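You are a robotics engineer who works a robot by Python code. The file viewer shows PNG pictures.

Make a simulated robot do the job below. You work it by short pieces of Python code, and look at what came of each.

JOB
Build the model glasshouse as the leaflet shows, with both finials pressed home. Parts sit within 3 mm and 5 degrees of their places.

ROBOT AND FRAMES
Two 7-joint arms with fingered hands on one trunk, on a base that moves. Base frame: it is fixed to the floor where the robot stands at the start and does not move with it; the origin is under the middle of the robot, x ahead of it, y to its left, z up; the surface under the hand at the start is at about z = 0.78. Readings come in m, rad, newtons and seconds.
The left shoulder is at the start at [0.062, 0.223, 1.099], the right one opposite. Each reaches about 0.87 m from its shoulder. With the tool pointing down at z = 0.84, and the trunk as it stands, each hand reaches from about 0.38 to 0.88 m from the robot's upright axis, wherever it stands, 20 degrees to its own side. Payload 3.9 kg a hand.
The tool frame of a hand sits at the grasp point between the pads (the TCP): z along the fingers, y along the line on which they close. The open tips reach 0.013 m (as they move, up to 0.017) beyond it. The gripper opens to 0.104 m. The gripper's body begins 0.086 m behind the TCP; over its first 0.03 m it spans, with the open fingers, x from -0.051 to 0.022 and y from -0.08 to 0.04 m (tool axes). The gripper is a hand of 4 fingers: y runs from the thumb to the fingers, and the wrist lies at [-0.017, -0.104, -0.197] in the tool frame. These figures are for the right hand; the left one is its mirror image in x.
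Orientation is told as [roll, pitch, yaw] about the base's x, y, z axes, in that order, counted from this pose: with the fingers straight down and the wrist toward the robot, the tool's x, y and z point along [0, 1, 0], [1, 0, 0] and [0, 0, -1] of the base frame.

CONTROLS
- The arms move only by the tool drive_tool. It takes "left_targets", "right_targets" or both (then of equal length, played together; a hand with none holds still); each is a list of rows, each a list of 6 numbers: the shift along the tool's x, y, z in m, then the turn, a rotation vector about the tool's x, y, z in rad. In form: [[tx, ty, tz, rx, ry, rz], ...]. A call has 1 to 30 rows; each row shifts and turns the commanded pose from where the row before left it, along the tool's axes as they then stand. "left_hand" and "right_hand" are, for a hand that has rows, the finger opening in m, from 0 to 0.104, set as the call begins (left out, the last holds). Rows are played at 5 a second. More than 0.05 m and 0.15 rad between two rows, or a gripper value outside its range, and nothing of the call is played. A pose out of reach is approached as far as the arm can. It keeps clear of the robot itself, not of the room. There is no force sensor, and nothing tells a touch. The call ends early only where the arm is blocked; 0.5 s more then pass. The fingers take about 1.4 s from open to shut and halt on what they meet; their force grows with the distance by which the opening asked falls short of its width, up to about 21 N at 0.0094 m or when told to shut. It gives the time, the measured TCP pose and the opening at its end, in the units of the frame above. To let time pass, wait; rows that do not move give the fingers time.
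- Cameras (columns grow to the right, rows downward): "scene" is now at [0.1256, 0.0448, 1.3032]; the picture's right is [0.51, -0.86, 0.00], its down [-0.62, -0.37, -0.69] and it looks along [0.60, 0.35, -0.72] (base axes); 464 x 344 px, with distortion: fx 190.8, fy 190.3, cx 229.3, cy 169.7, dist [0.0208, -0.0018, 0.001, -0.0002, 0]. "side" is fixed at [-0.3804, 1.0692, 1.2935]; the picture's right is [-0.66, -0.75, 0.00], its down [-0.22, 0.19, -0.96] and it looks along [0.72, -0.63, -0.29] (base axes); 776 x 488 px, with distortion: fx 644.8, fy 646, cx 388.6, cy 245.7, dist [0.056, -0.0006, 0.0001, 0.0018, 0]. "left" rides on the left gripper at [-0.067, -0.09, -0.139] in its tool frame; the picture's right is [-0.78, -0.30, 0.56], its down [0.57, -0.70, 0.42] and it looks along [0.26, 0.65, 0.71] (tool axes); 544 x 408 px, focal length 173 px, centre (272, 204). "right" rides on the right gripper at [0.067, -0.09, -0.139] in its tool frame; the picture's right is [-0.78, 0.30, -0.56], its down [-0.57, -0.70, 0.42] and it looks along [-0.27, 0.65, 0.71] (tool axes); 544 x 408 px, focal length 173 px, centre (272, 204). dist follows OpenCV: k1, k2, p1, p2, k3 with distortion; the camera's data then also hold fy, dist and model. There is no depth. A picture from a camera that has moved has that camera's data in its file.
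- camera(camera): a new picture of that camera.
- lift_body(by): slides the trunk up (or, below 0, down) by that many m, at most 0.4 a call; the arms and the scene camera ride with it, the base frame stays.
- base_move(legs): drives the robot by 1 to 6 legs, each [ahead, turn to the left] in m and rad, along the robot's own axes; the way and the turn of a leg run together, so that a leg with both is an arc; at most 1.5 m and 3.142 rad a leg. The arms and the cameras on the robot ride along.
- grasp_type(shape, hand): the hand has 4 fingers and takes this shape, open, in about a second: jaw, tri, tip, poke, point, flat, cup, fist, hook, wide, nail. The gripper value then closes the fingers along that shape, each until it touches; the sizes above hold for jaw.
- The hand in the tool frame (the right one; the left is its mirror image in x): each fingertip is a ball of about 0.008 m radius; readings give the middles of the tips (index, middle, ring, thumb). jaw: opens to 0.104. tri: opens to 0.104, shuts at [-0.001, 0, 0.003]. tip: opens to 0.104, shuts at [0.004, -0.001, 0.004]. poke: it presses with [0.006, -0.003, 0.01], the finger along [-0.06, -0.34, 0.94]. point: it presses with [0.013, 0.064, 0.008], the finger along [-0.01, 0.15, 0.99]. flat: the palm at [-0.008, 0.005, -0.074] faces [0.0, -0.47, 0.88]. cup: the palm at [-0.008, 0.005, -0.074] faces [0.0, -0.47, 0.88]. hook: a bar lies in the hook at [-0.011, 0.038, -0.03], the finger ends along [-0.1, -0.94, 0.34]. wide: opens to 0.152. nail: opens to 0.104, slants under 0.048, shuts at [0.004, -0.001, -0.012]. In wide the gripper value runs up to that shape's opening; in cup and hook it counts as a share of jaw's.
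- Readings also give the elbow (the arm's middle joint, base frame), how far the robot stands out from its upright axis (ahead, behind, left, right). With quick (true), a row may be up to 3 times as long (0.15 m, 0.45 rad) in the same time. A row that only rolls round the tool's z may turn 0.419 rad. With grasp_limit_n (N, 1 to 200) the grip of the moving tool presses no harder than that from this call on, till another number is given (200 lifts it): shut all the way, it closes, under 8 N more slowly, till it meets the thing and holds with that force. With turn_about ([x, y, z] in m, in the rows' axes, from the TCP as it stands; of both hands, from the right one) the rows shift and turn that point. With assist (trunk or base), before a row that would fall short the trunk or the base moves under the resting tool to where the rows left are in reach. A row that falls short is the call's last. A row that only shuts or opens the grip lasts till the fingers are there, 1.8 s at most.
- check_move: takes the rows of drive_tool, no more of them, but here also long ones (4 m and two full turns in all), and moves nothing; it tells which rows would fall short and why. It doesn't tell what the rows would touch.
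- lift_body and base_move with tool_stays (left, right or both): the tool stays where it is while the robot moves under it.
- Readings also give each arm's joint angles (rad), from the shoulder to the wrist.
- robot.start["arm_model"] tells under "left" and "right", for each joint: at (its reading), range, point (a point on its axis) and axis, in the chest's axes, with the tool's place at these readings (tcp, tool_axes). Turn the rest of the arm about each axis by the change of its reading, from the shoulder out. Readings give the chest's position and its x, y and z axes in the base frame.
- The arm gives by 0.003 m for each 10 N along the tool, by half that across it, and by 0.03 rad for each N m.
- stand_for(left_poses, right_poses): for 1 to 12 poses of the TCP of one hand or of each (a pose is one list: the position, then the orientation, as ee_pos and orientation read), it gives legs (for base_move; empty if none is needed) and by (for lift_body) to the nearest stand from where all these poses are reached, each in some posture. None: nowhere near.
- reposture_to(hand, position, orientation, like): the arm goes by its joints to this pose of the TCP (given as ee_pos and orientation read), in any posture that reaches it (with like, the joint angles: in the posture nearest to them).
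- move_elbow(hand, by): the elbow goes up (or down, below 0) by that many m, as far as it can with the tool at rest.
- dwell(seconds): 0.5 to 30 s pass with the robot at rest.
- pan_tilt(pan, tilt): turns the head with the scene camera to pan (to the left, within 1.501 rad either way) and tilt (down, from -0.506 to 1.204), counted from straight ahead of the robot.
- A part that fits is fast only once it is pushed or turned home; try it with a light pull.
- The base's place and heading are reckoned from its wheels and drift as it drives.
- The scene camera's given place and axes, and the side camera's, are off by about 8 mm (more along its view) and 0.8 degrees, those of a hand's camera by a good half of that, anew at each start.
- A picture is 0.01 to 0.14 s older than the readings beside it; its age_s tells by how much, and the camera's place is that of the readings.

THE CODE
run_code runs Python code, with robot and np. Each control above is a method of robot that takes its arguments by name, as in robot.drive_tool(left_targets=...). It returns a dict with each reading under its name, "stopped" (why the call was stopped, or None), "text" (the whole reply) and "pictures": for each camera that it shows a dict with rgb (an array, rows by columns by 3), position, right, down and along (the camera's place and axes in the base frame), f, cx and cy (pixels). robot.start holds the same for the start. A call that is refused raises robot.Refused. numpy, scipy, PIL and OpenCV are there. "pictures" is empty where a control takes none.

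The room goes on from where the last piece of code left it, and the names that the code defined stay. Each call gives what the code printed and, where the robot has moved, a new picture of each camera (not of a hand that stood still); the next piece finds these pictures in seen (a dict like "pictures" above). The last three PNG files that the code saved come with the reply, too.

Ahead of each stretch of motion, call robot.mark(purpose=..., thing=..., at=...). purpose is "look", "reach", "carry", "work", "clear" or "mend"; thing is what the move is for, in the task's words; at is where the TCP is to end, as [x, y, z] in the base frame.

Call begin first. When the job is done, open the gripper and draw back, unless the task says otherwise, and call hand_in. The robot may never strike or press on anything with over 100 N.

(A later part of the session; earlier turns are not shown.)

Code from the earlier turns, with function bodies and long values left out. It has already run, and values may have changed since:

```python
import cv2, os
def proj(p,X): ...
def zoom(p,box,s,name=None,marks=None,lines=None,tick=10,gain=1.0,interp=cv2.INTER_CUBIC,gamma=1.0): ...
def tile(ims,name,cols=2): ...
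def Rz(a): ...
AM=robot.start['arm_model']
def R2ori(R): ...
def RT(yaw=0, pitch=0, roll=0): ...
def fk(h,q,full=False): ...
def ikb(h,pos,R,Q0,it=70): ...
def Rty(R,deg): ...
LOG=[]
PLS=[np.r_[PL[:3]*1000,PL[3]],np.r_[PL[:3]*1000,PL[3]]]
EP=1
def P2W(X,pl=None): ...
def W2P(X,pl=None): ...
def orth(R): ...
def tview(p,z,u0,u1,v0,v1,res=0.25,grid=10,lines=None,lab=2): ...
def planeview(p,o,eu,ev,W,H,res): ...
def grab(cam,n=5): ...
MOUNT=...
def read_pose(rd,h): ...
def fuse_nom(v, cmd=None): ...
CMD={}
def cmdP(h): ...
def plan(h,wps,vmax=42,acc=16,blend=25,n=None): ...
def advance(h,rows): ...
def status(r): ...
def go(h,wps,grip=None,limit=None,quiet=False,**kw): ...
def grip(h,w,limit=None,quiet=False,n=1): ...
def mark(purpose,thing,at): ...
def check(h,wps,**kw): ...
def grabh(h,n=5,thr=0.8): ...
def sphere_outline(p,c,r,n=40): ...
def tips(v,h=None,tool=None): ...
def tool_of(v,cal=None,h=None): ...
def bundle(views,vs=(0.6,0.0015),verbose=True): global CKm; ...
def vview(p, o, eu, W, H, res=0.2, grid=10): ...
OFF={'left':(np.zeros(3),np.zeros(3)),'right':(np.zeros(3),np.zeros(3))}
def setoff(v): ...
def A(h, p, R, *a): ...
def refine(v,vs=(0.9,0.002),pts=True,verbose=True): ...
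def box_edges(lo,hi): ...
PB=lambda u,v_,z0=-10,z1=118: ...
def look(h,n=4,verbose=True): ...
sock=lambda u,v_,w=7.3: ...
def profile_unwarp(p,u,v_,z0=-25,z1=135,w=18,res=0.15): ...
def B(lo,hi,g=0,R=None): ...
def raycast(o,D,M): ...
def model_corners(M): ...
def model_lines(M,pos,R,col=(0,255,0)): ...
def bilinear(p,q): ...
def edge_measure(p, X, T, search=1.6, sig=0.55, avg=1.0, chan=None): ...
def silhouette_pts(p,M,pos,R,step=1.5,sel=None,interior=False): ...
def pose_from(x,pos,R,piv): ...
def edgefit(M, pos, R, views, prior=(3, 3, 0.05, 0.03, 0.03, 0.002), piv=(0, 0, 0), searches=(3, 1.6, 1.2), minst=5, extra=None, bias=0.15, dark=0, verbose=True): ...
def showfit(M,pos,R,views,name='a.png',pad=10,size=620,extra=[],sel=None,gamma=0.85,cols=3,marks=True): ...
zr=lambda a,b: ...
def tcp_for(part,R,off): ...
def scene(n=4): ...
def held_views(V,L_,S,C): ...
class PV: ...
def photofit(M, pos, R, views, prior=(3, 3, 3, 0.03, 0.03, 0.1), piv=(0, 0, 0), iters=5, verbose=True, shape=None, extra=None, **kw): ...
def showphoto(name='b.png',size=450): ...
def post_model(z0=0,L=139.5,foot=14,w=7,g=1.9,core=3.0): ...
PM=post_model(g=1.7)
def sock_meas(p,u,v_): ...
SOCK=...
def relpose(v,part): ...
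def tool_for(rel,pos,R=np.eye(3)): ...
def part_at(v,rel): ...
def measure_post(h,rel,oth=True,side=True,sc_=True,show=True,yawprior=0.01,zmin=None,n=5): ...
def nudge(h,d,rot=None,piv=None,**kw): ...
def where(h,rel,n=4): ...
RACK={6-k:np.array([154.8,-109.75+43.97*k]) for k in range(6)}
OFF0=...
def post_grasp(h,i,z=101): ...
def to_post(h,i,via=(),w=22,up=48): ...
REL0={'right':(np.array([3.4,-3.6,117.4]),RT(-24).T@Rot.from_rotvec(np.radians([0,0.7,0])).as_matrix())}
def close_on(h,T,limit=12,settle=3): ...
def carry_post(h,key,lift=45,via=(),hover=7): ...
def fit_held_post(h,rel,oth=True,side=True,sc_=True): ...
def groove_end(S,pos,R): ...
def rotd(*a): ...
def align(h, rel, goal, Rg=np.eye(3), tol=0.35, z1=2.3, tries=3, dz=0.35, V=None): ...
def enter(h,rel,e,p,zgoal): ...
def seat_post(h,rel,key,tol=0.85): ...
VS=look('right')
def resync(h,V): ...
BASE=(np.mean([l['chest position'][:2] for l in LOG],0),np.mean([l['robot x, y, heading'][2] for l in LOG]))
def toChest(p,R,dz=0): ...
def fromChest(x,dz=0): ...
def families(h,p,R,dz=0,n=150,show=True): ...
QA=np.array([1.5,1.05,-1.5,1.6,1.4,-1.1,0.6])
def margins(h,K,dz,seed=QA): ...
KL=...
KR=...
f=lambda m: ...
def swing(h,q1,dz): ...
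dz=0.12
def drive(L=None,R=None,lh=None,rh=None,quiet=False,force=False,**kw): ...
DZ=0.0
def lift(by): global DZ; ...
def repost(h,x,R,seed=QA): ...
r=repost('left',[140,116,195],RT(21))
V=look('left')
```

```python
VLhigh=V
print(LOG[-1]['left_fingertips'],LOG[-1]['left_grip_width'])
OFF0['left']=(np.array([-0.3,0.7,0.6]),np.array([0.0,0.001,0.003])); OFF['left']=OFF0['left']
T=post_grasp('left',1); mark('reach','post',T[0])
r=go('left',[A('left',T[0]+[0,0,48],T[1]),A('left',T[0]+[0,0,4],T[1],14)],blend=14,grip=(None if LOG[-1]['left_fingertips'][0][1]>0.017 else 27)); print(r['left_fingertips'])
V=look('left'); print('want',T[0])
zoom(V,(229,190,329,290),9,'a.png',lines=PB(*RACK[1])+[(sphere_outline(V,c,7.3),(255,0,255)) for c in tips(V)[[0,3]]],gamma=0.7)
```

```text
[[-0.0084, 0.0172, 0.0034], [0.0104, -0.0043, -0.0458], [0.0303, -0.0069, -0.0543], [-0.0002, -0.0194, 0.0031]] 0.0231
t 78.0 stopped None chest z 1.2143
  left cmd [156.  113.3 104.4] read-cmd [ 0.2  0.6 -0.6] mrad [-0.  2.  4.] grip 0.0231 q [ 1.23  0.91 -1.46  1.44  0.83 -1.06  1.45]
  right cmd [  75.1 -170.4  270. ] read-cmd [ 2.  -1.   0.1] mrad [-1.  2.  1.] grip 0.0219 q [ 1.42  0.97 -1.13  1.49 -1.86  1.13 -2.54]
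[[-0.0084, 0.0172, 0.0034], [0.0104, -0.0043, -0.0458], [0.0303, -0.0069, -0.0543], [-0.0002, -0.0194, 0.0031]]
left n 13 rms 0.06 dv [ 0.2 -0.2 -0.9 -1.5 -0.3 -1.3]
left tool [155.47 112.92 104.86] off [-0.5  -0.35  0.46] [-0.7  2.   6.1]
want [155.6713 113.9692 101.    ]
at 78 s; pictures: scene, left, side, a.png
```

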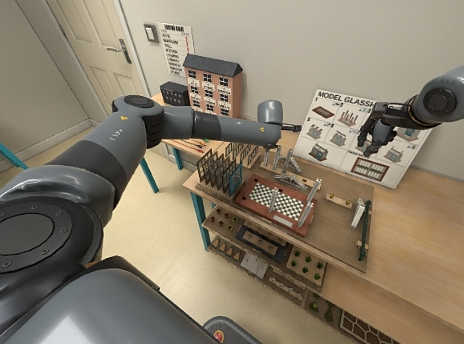

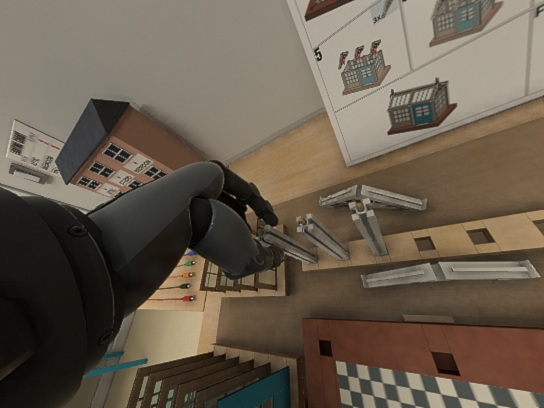

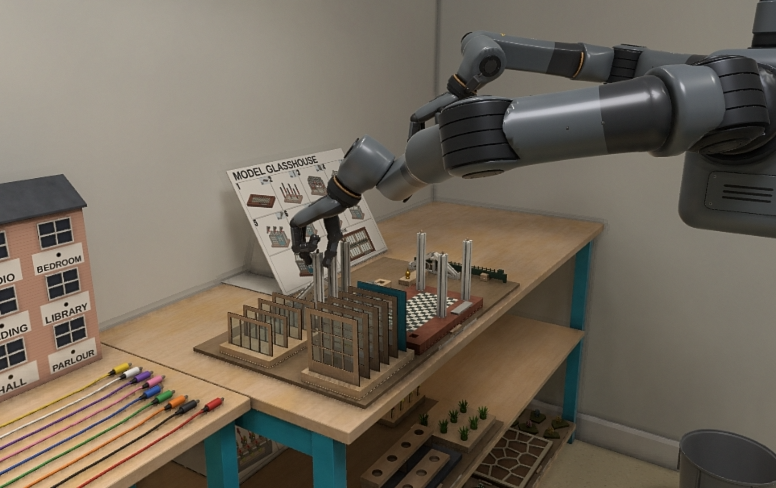

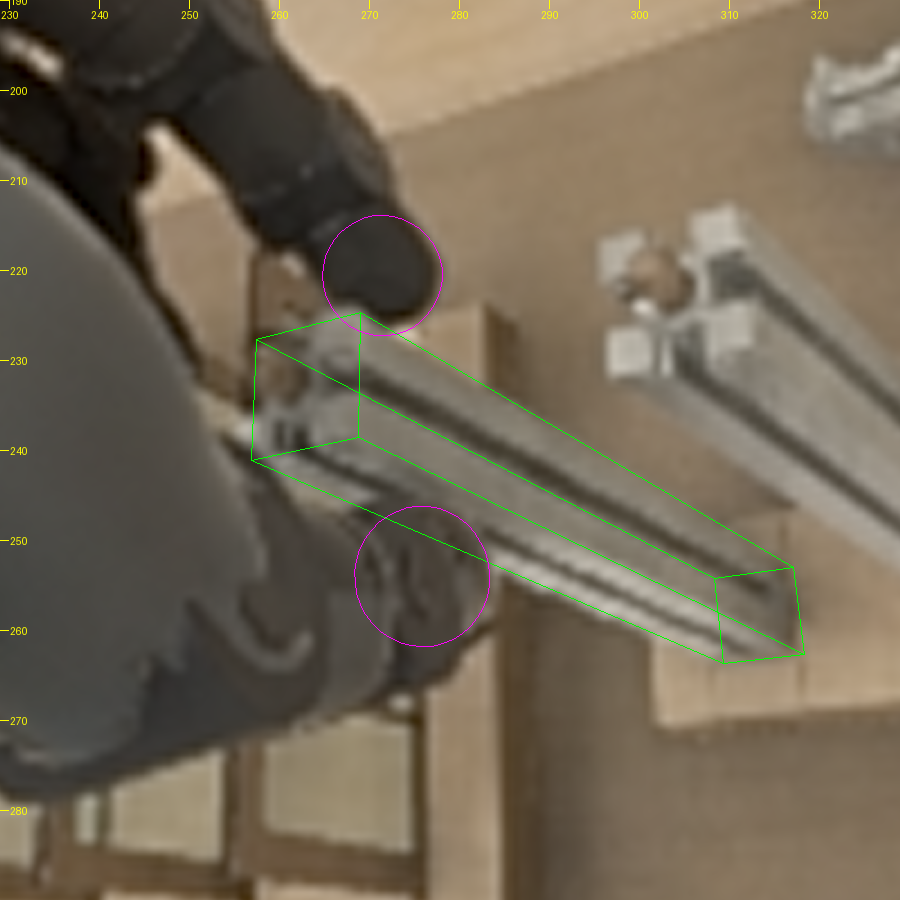

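```python
VLp1=V
def fakeview(h,p,R):
    mp,mR=MOUNT[h]; Rc=mR@R.T; return {'position':np.array(p,float)+R@mp,'right':Rc[0],'down':Rc[1],'along':Rc[2],'f':173.1,'cx':272,'cy':204}
K=np.array([[-52,105,0],[52,105,0],[-52,105,130],[52,105,130],[-52,0,130],[52,0,130],[-52,-105,130],[52,-105,130],[0,105,190],[-52,52,240]],float)
for x,yaw in[([100,-245,150],58),([100,-245,200],58),([95,-245,170],70),([80,-240,170],80)]:
    fv=fakeview('right',x,RT(yaw)); q=proj(fv,K); res=1/np.linalg.norm(proj(fv,K+[1,0,0])-q,axis=1)
    print(x,yaw,np.round(fv['position']),[(int(a),int(b),round(c,1)) for (a,b),c in zip(q,res)])
mark('mend','truss',[95,-245,200])
r=repost('right',[95,-245,200],RT(68),seed=np.array([1.46,1.07,-1.25,1.52,1.88,-0.99,-0.31]))
VS=look('right'); V=look('left')
```

```text
[100, -245, 150] 58 [  -5. -285.  289.] [(138, 84, np.float64(1.5)), (195, 107, np.float64(2.0)), (139, 1, np.float64(1.0)), (212, 47, np.float64(1.5)), (125, 38, np.float64(0.8)), (214, 83, np.float64(1.4)), (103, 96, np.float64(0.6)), (215, 134, np.float64(1.2)), (187, -24, np.float64(1.0)), (130, -136, np.float64(0.5))]
[100, -245, 200] 58 [  -5. -285.  339.] [(138, 106, np.float64(1.6)), (190, 124, np.float64(2.2)), (138, 40, np.float64(1.2)), (204, 74, np.float64(1.7)), (126, 78, np.float64(1.0)), (204, 110, np.float64(1.5)), (109, 134, np.float64(0.8)), (204, 158, np.float64(1.4)), (180, 19, np.float64(1.2)), (131, -49, np.float64(0.7))]
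[95, -245, 170] 70 [   1. -306.  309.] [(182, 104, np.float64(1.9)), (225, 126, np.float64(2.4)), (196, 44, np.float64(1.4)), (247, 80, np.float64(1.9)), (179, 70, np.float64(1.2)), (242, 109, np.float64(1.7)), (154, 110, np.float64(0.9)), (235, 149, np.float64(1.4)), (236, 28, np.float64(1.4)), (208, -36, np.float64(0.9))]
[80, -240, 170] 80 [  -2. -317.  309.] [(215, 118, np.float64(2.3)), (250, 141, np.float64(2.7)), (236, 69, np.float64(1.8)), (276, 102, np.float64(2.2)), (219, 89, np.float64(1.5)), (268, 126, np.float64(1.9)), (192, 120, np.float64(1.2)), (257, 161, np.float64(1.6)), (272, 58, np.float64(1.7)), (257, 6, np.float64(1.2))]
 [ 1.2181  0.9775 -1.0493  1.4485  1.8221 -1.0672 -0.5691]
t 82.9 stopped None chest z 1.2139
  left cmd [156.  113.3 104.4] read-cmd [-0.2  0.3 -0.4] mrad [-0.  2.  6.] grip 0.0231 q [ 1.23  0.92 -1.46  1.45  0.83 -1.06  1.45]
  right cmd [  95. -245.  200.] read-cmd [-0.3  0.2  0.5] mrad [-2. -0.  2.] grip 0.0219 q [ 1.2   0.96 -1.    1.45  1.79 -1.1  -0.56]
right n 119 rms 0.06 dv [-0.3 -1.   0.5  1.5  1.8  1.6]
right tool [  95.47 -244.41  199.63] off [ 0.47  0.59 -0.37] [ 1.  -0.6  0.3]
left n 13 rms 0.06 dv [ 0.3  0.  -0.8 -1.1  0.2 -0.8]
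left tool [154.93 112.74 104.82] off [-1.04 -0.53  0.42] [-1.   1.7  6.9]
at 83 s; pictures: scene, right, side
```

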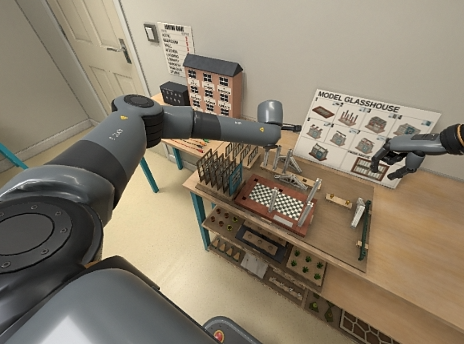

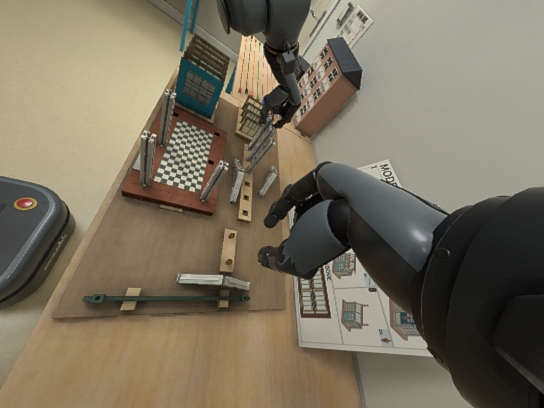

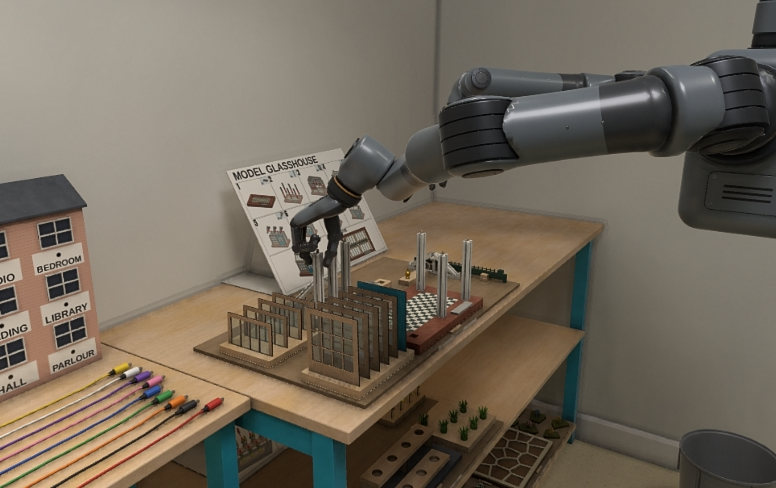

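```python
REL0['left']=(np.array([-2.8,-3.8,117.3]),RT(23).T@rotd(0,0.6,0))
mark('reach','post',post_grasp('left',1)[0])
close_on('left',post_grasp('left',1))
carry_post('left','NL',lift=30)
V,ph,REL=fit_held_post('left',REL0['left'])
S=grab('side',3); print(groove_end(S,*ph))
```

```text
grip 0.0106 [-0.0088, 0.0097, 0.0043] [0.0019, -0.0135, 0.0021]
t 88.2 stopped None chest z 1.2165
  left cmd [-51.1 108.2 123.7] read-cmd [-0.1 -1.5 -1. ] mrad [-3. -0. -1.] grip 0.0106 q [ 1.05  1.39 -1.45  2.34  0.58 -1.32  1.85]
  right cmd [  95. -245.  200.] read-cmd [0.1 0.3 0.6] mrad [-2. -0.  2.] grip 0.0219 q [ 1.2   0.96 -1.01  1.45  1.8  -1.09 -0.57]
[[-0.0088, 0.0097, 0.0043], [0.0113, -0.0026, -0.0575], [0.0292, -0.0036, -0.0649], [0.0011, -0.0121, 0.0023]]
left n 106 rms 0.08 dv [-0.2  0.2 -1.3 -1.8 -0.8  0.4]
left tool [-51.95 107.19 124.19] off [-0.9  -0.97  0.47] [-0.9  1.3 -0.1]
pred [-53.18 103.02   6.88] [-0.05  0.02 -0.18]
fit [-54.1  103.03   5.43] rot deg [-0.34  1.55  2.2 ] sd [0.11 0.17 0.3 ] [0.17 0.12 1.21] [('left', 54, 0.05, 0.07), ('right', 49, 0.26, -0.07), ('side', 65, 0.18, -0.12), ('scene', 18, 0.2, 0.11)]
pfit [-54.13 102.91   5.43] rot deg [-0.44  1.52  1.68] sd [0.06 0.09 0.  ] [0.09 0.06 0.31] [('left', 519, np.float64(4.6)), ('right', 344, np.float64(4.5))] last 0.56 
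rel [ -2.43  -4.66 118.74] yaw 1.9396896853530199
[(1.66, 53), (-3.57, 20)]
at 88 s; pictures: scene, left, side, a.png
```

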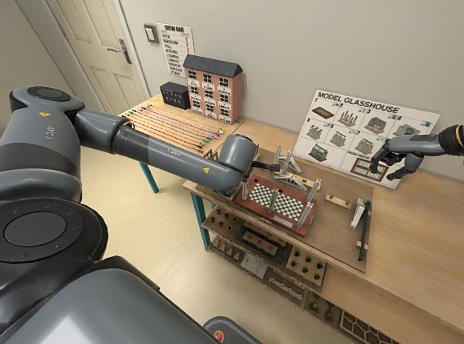

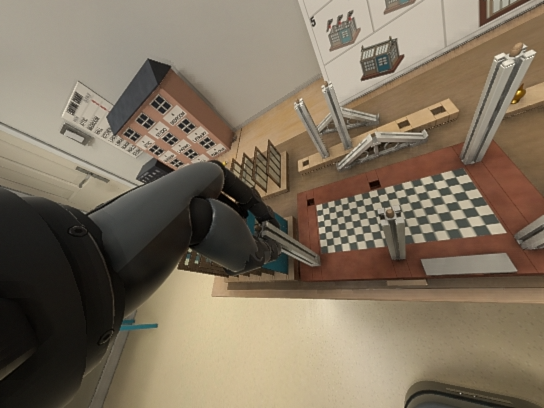

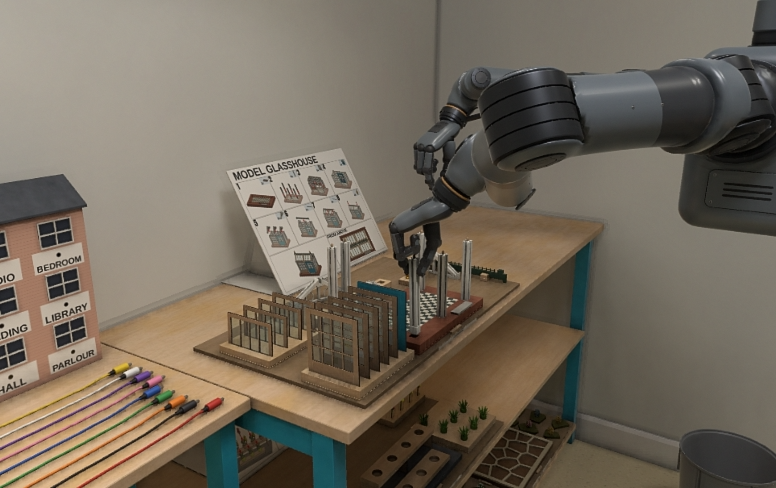

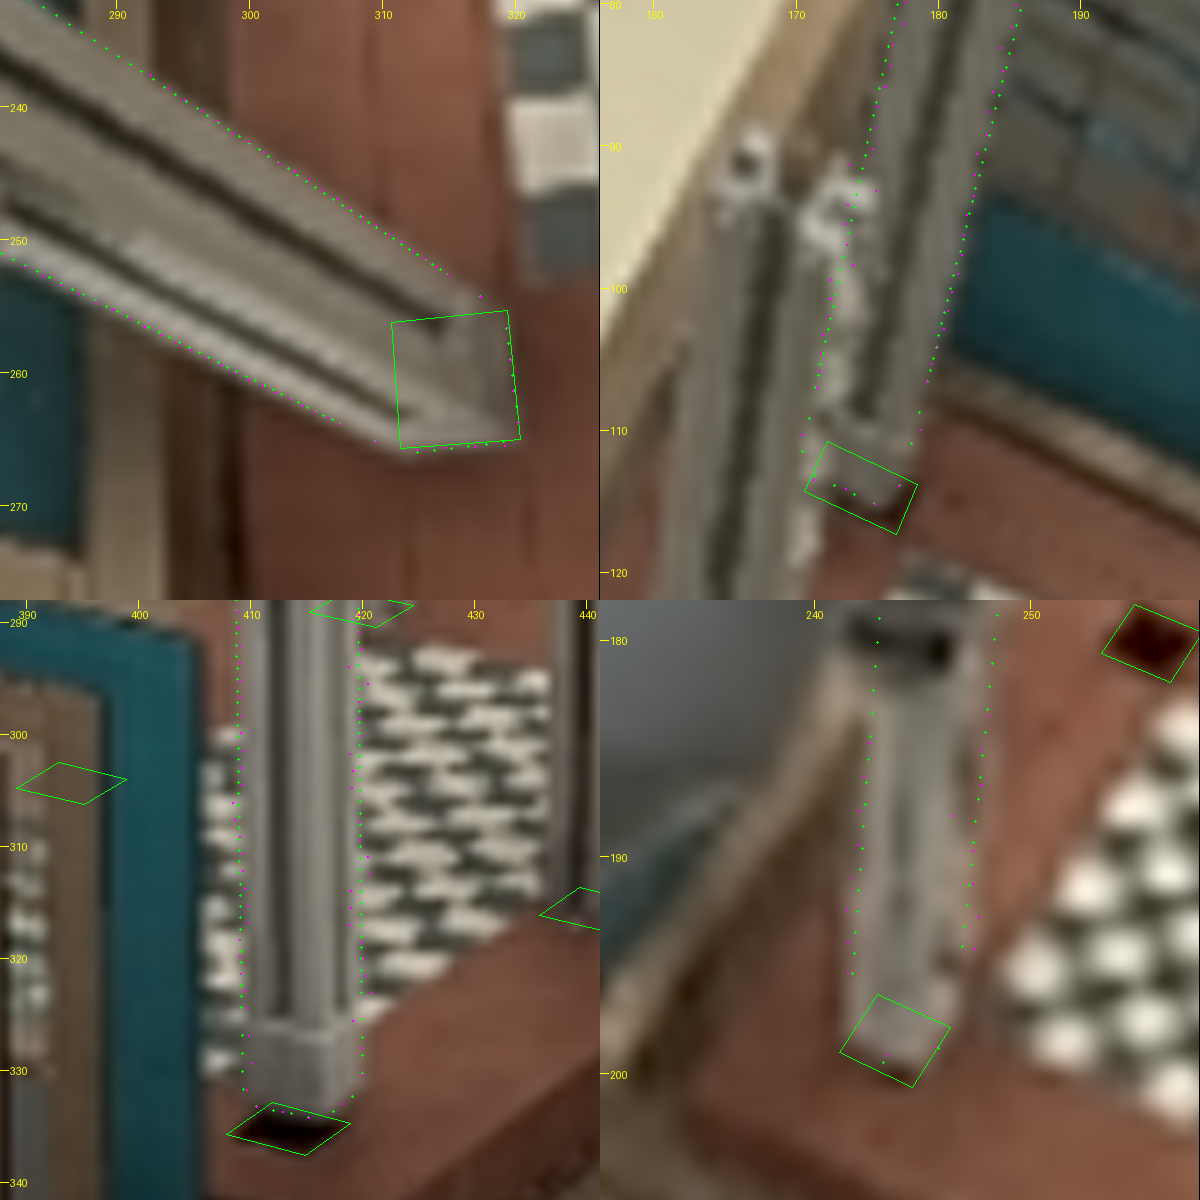

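```python
REL=relpose(V,(np.array([-54.25,102.8,6.1]),rotd(-0.38,1.53,1.9)))
V2=seat_post('left',REL,'NL')
S=grab('side',2); tile([profile_unwarp(S,*SOCK[k],-15,160) for k in['NR','NM','NL']],'b.png',3)
```

```text
left tool [-53.55 109.31 121.28] off [-1.19 -0.04  1.32] [-3.1  3.3  4.7]
  part [-53.04 105.48   3.15] [-0.12  0.11  0.28]
left tool [-51.99 108.54 114.78] off [-0.04 -0.27  1.46] [-2.7  2.8  4.5]
  part [-51.42 104.76  -3.36] [-0.1   0.08  0.27]
  lag 0.14 finger 1.3
left tool [-54.03 107.97 104.03] off [-0.8  -0.68  3.35] [-2.9 -0.2  4.3]
  part [-53.1  104.16 -14.11] [-0.11 -0.09  0.25]
[[-0.0088, 0.0097, 0.0043], [0.0113, -0.0026, -0.0575], [0.0292, -0.0036, -0.0649], [-0.0004, -0.0131, 0.0023]]
at 92 s; pictures: scene, left, side, b.png
```

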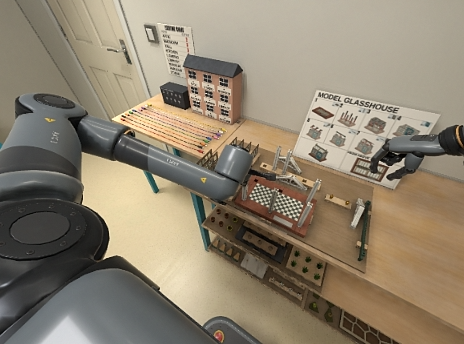

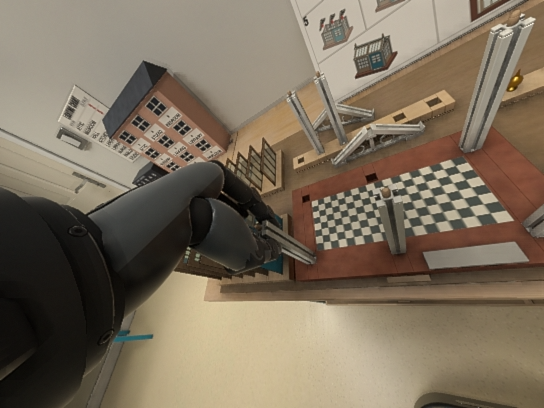

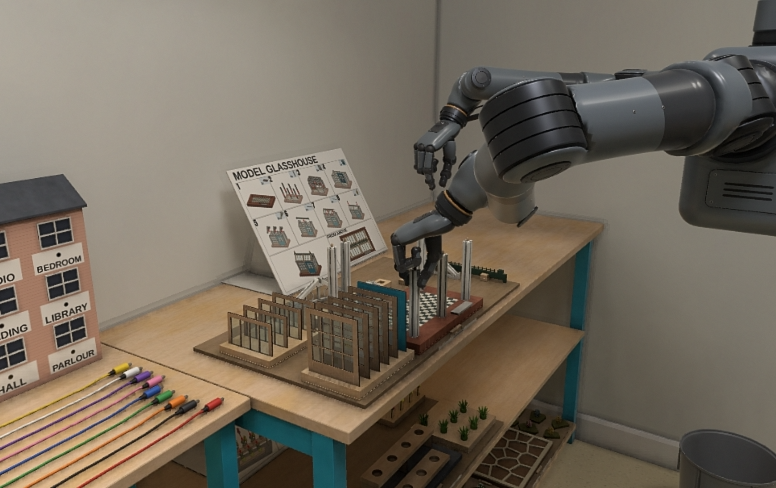

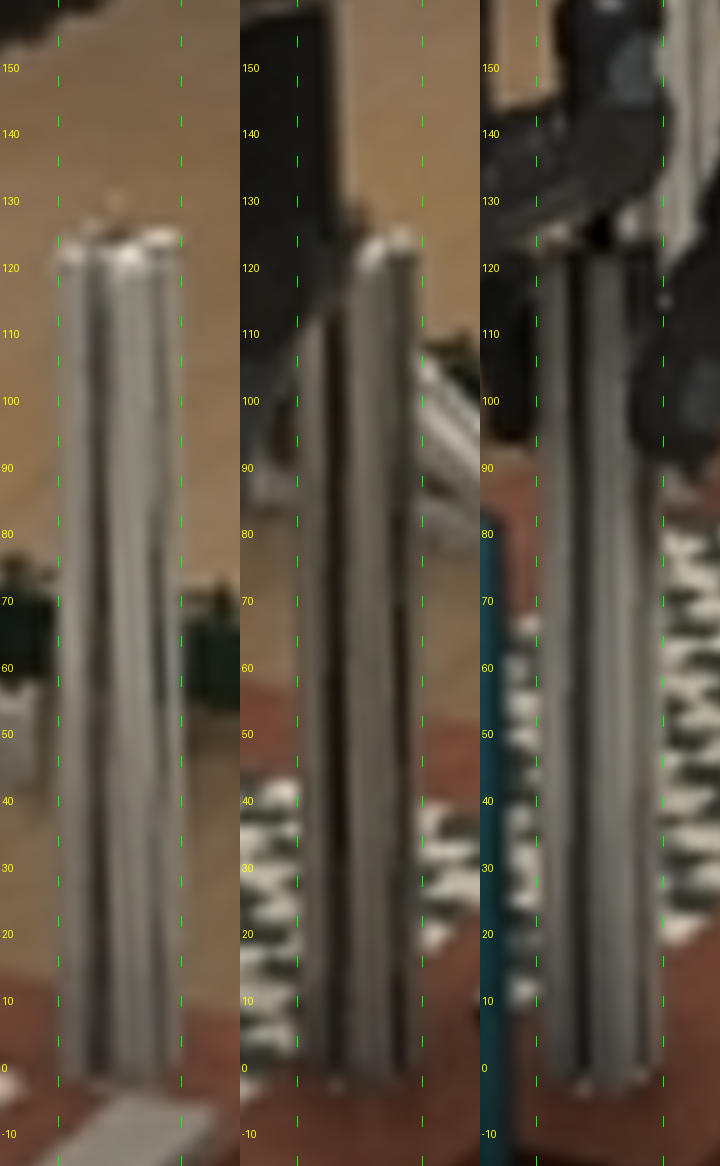

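```python
OFF0['left']=(np.array([-0.6,-0.4,0.6]),np.array([-0.001,0.002,0.003]))
REL0['left']=(np.array([-2.6,-4.3,117.8]),RT(22).T@rotd(-0.1,1.1,0))
mark('clear','post',cmdP('left')[0]+[0,0,48])
r=grip('left',22,quiet=True)
V=to_post('left',2); VLp2=V
zoom(V,(229,190,329,290),8,'a.png',lines=PB(*RACK[2])+[(sphere_outline(V,c,7.3),(255,0,255)) for c in tips(V)[[0,3]]],gamma=0.7)
```

```text
t 96.5 stopped None chest z 1.2167
  left cmd [156.3  70.4 104.4] read-cmd [-1.7  0.4  0.3] mrad [ 1.  2. -2.] grip 0.0229 q [ 1.24  0.83 -1.46  1.43  0.8  -1.1   1.5 ]
  right cmd [  95. -245.  200.] read-cmd [-0.1  0.5  0.8] mrad [-2. -0.  4.] grip 0.0219 q [ 1.18  0.96 -0.99  1.45  1.78 -1.1  -0.56]
left n 27 rms 0.07 dv [-0.6  0.8 -0.5 -1.  -0.3  0.1]
left tool [153.33  71.12 103.79] off [-2.95  0.72 -0.61] [ 0.9  2.7 -1.1]
want [155.6713  69.9992 101.    ]
at 96 s; pictures: scene, left, side, a.png
```

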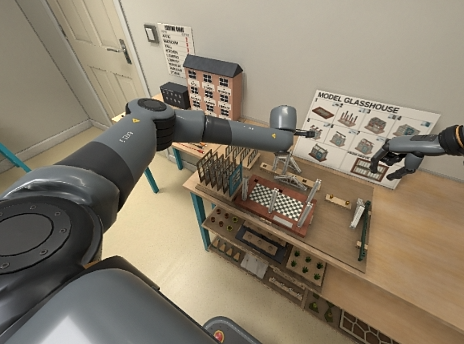

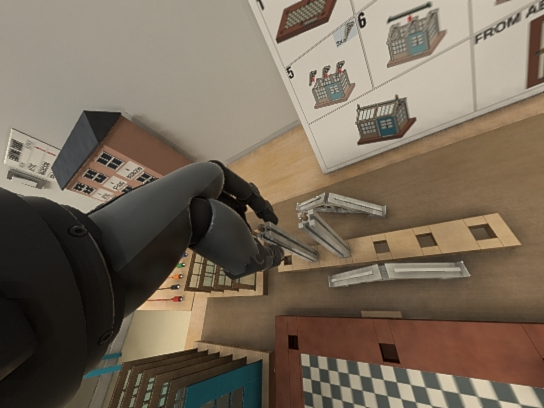

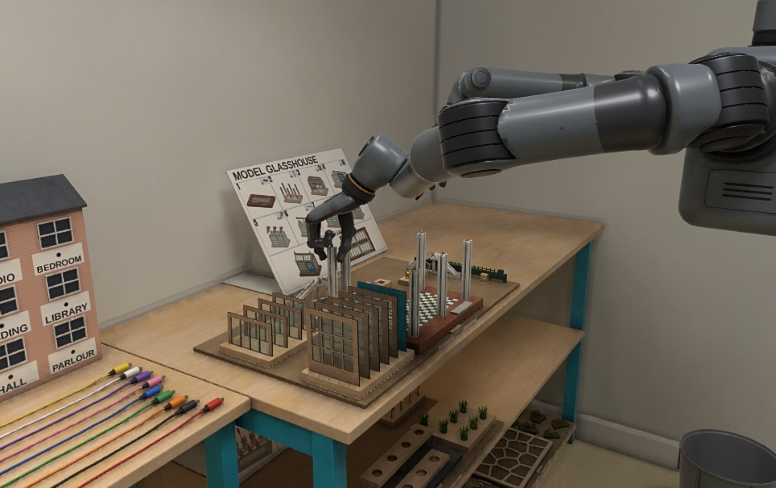

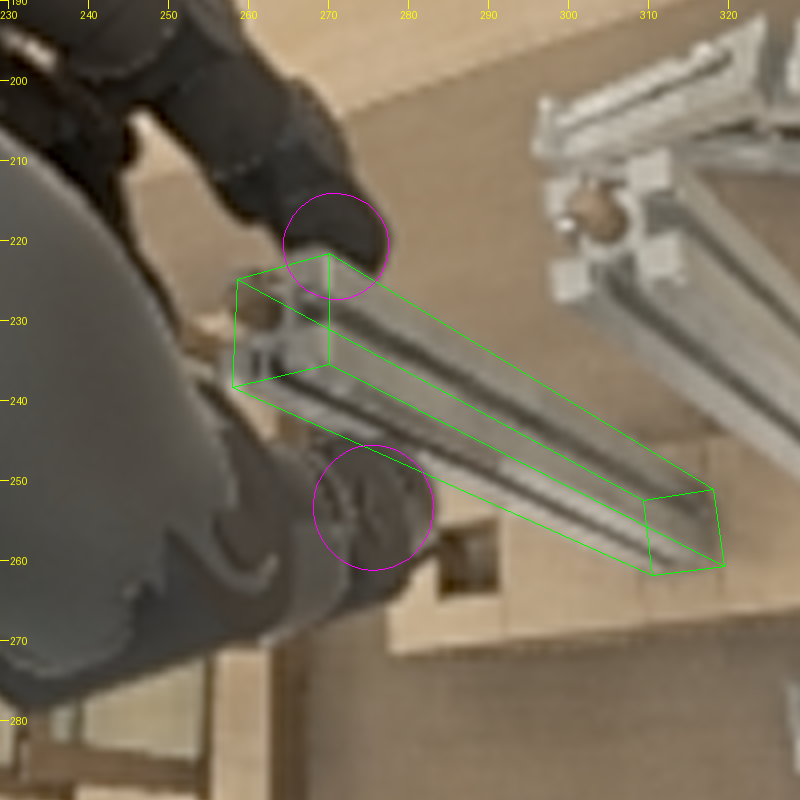

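```python
def soften(h,k=0.6): OFF[h]=tuple(k*a+(1-k)*b for a,b in zip(OFF[h],OFF0[h]))
def carry_post(h,key,lift=45,via=(),hover=7,T0=None):
    p0,R0c=cmdP(h); first=[]
    if T0 is not None:
        V=look(h,3,verbose=False); e=(T0[0]-tool_of(V)[0])*[1,1,0]; print('grasp error',np.round(e,2))
        if np.abs(e).max()>0.8: p0=p0+0.7*e; first=[(p0+[0,0,1],R0c,3)]
    OFF[h]=OFF0[h]; T=tool_for(REL0[h],[*SOCK[key],hover]); mark('carry','post',T[0])
    wp=first+[(p0+[0,0,15],R0c,7),(p0+[0,0,lift+12],R0c,30)]+[A(h,x,T[1]) for x in via]+[A(h,T[0]+[0,0,22],T[1]),A(h,T[0],T[1],8)]
    r=go(h,wp,blend=[0]*len(first)+[0,12]+[20]*len(via)+[12]); print(r[h+'_fingertips']); return r
soften('left'); T0=post_grasp('left',2); close_on('left',T0)
carry_post('left','FL',lift=36,T0=T0)
V,ph,REL=fit_held_post('left',REL0['left'],side=False)
```

```text
grip 0.0087 [-0.0081, 0.0096, 0.0037] [0.0012, -0.0136, 0.0023]
left tool [156.16  69.25 101.23] off [-1.52 -0.48  0.1 ] [ 1.5  1.8 -3.8]
grasp error [-0.49  0.75 -0.  ]
t 101.2 stopped None chest z 1.216
  left cmd [ 53.8 109.  124.2] read-cmd [-1.  -0.4 -1.5] mrad [ 2.  2. -1.] grip 0.0068 q [ 1.14  1.18 -1.43  1.96  0.69 -1.21  1.67]
  right cmd [  95. -245.  200.] read-cmd [-0.1  0.4  0.6] mrad [-2. -0.  2.] grip 0.0219 q [ 1.18  0.96 -0.99  1.45  1.78 -1.1  -0.56]
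[[-0.0081, 0.0096, 0.0037], [0.0113, -0.002, -0.0565], [0.0302, -0.0048, -0.0639], [0.0003, -0.0132, 0.0024]]
left n 113 rms 0.09 dv [-0.4 -0.5 -1.5 -0.2 -1.   0.2]
left tool [ 53.21 108.01 124.88] off [-0.54 -1.    0.64] [ 3.   0.6 -1.2]
pred [ 52.6  104.67   7.03] [ 0.23 -0.08 -0.24]
fit [ 51.83 104.18   5.65] rot deg [ 0.47  0.04 -8.58] sd [0.24 0.4  0.83] [0.5  0.23 1.64] [('left', 43, 0.28, -0.76), ('right', 37, 0.06, -0.51), ('scene', 16, 0.2, 0.06)]
pfit [ 51.87 103.94   5.65] rot deg [  0.53   0.16 -11.36] sd [0.13 0.17 0.  ] [0.14 0.11 0.74] [('left', 482, np.float64(13.4)), ('right', 249, np.float64(5.1))] last 0.75 
rel [ -2.76  -5.23 119.16] yaw -9.969102159756254
at 101 s; pictures: scene, left, side, a.png
```

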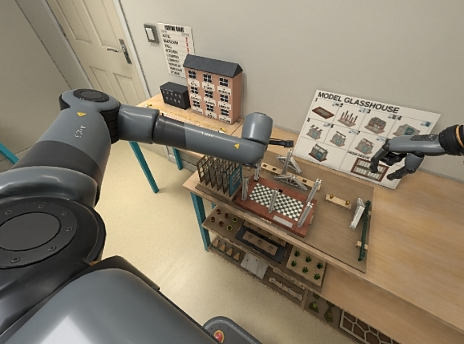

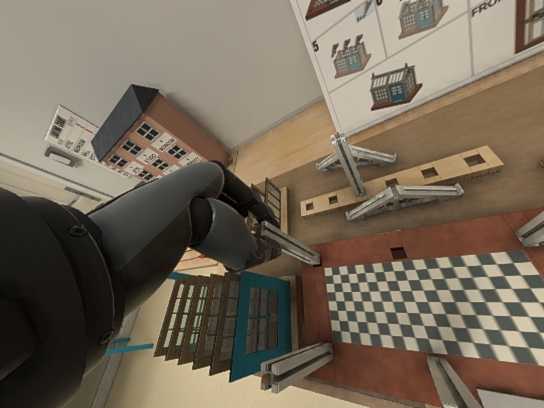

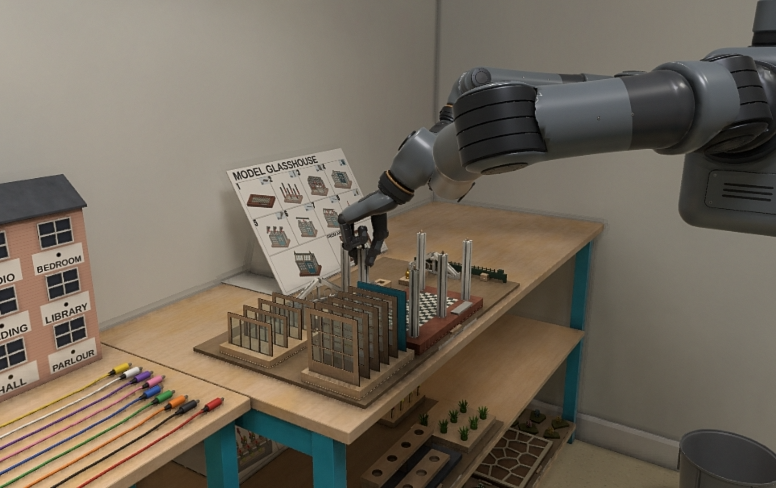

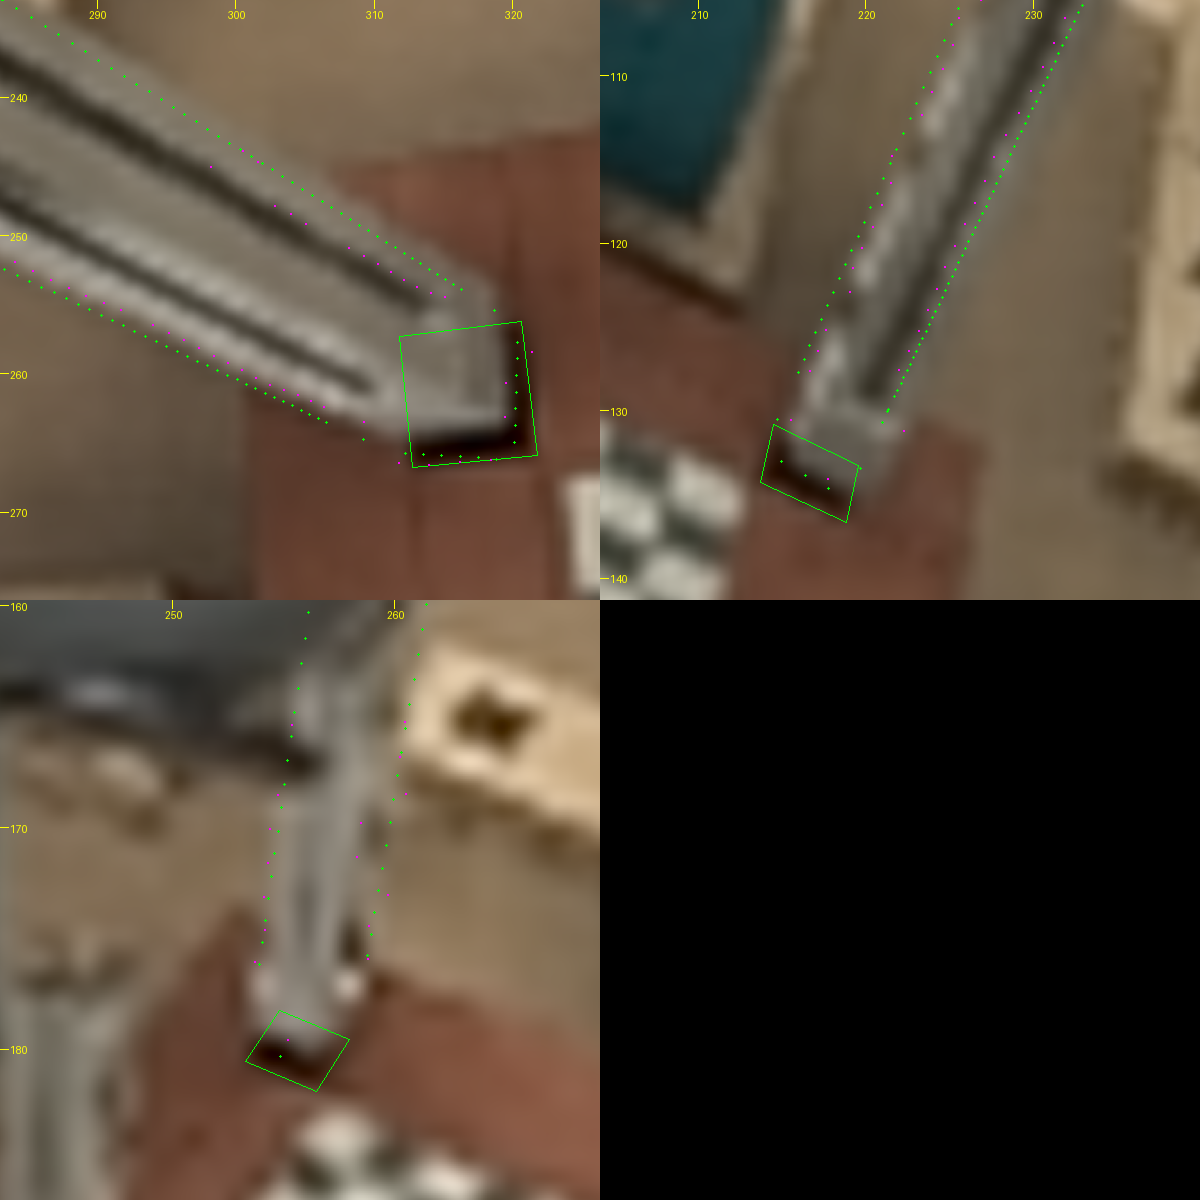

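```python
O=look('right',5); S=grab('side',3)
init=(np.array([54.3,105.0,7.0]),rotd(0.2,-0.9,0))
vs=[(V,lambda X:(X[:,2]<85)),(O,lambda X:(X[:,2]<90)),(S,lambda X:(X[:,2]>75)&(X[:,2]<100))]
ph=edgefit(PM,*init,vs,prior=(1.5,1.5,0.5,0.02,0.02,0.05),searches=(1.3,1.0,1.0),minst=4)
showfit(PM,*ph,vs,cols=3,size=600,sel=[[-7,-7,-4],[7,7,105],[7,-7,-4],[-7,7,-4]],extra=sum([sock(*s,7.15) for s in SOCK.values()],[]),pad=5)
pf=photofit(PM,*ph,[(V,zr(16,85)),(O,zr(16,90))],prior=(1,1,0.001,0.01,0.01,0.1),sig=0.42,iters=5); showphoto()
```

```text
right n 119 rms 0.06 dv [-0.2 -1.   0.5  1.9  1.5  0.7]
right tool [  95.67 -244.16  199.81] off [ 0.67  0.84 -0.19] [ 0.6 -1.   1.6]
fit [ 54.29 104.75   7.21] rot deg [-0.18  0.02  0.2 ] sd [0.16 0.25 0.41] [0.2  0.14 1.4 ] [('left', 54, 0.08, -0.0), ('right', 41, 0.15, 0.14), ('side', 14, 0.06, -0.04)]
pfit [ 54.58 104.98   7.21] rot deg [-0.25  0.01 -0.48] sd [0.06 0.12 0.  ] [0.1  0.06 0.32] [('left', 520, np.float64(4.1)), ('right', 295, np.float64(3.3))] last 0.42
at 101 s; pictures: a.png, b.png
```

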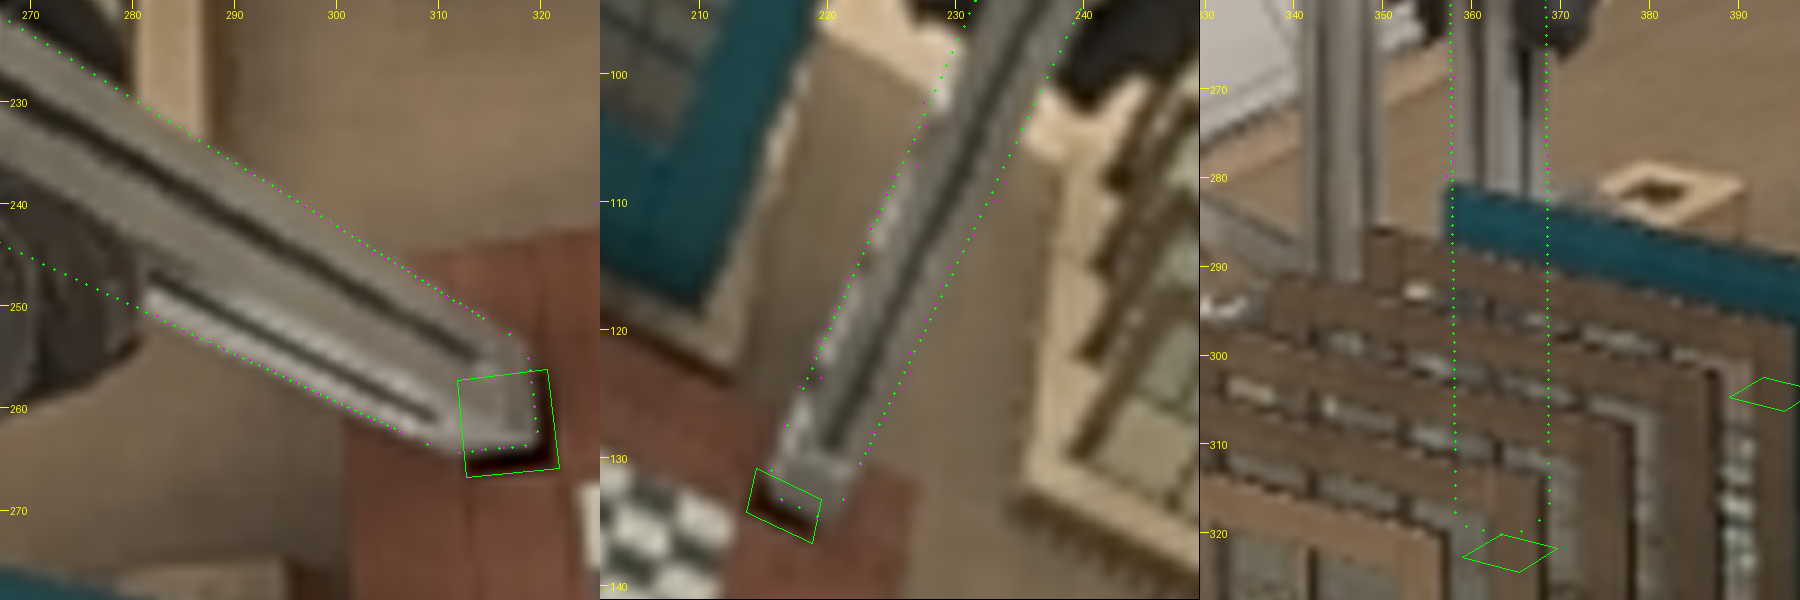

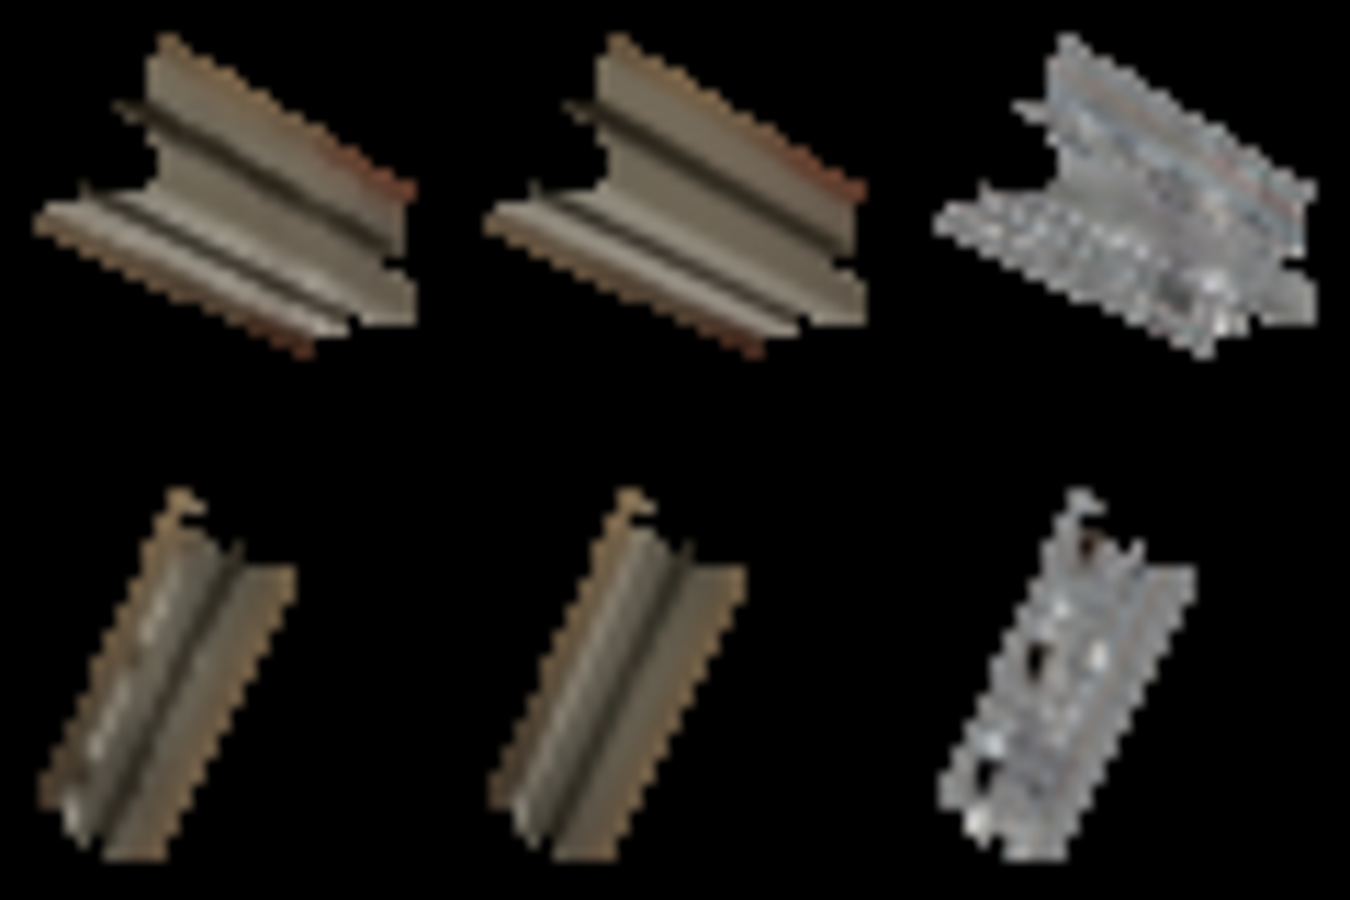

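```python
VFL=V
REL=relpose(V,(np.array([54.45,104.88,7.1]),rotd(-0.2,0.02,-0.2))); print(REL[0])
soften('left',0.8)
V2=seat_post('left',REL,'FL')
S=grab('side',2); tile([profile_unwarp(S,*SOCK[k],-15,160) for k in['NR','NL','FL']],'b.png',3)
```

```text
[ -3.0924  -2.5046 117.7655]
left tool [ 51.22 108.67 119.07] off [-0.44  0.27 -0.39] [-1.3  3.3 -3.8]
  part [ 52.23 105.55   1.28] [-0.2   0.14 -0.2 ]
left tool [ 51.31 107.69 115.65] off [-0.49 -0.12  0.97] [-0.4  3.3 -4. ]
  part [ 52.31 104.66  -2.14] [-0.15  0.14 -0.21]
  lag 1.36 finger 0.7
left tool [ 51.43 107.27 103.25] off [-0.17 -0.38  2.43] [-0.9  2.1 -3.8]
  part [ 52.58 104.18 -14.54] [-0.18  0.07 -0.2 ]
[[-0.0081, 0.0096, 0.0037], [0.0113, -0.002, -0.0565], [0.03, -0.0046, -0.0639], [0.0, -0.0126, 0.0031]]
at 105 s; pictures: scene, left, side, b.png
```

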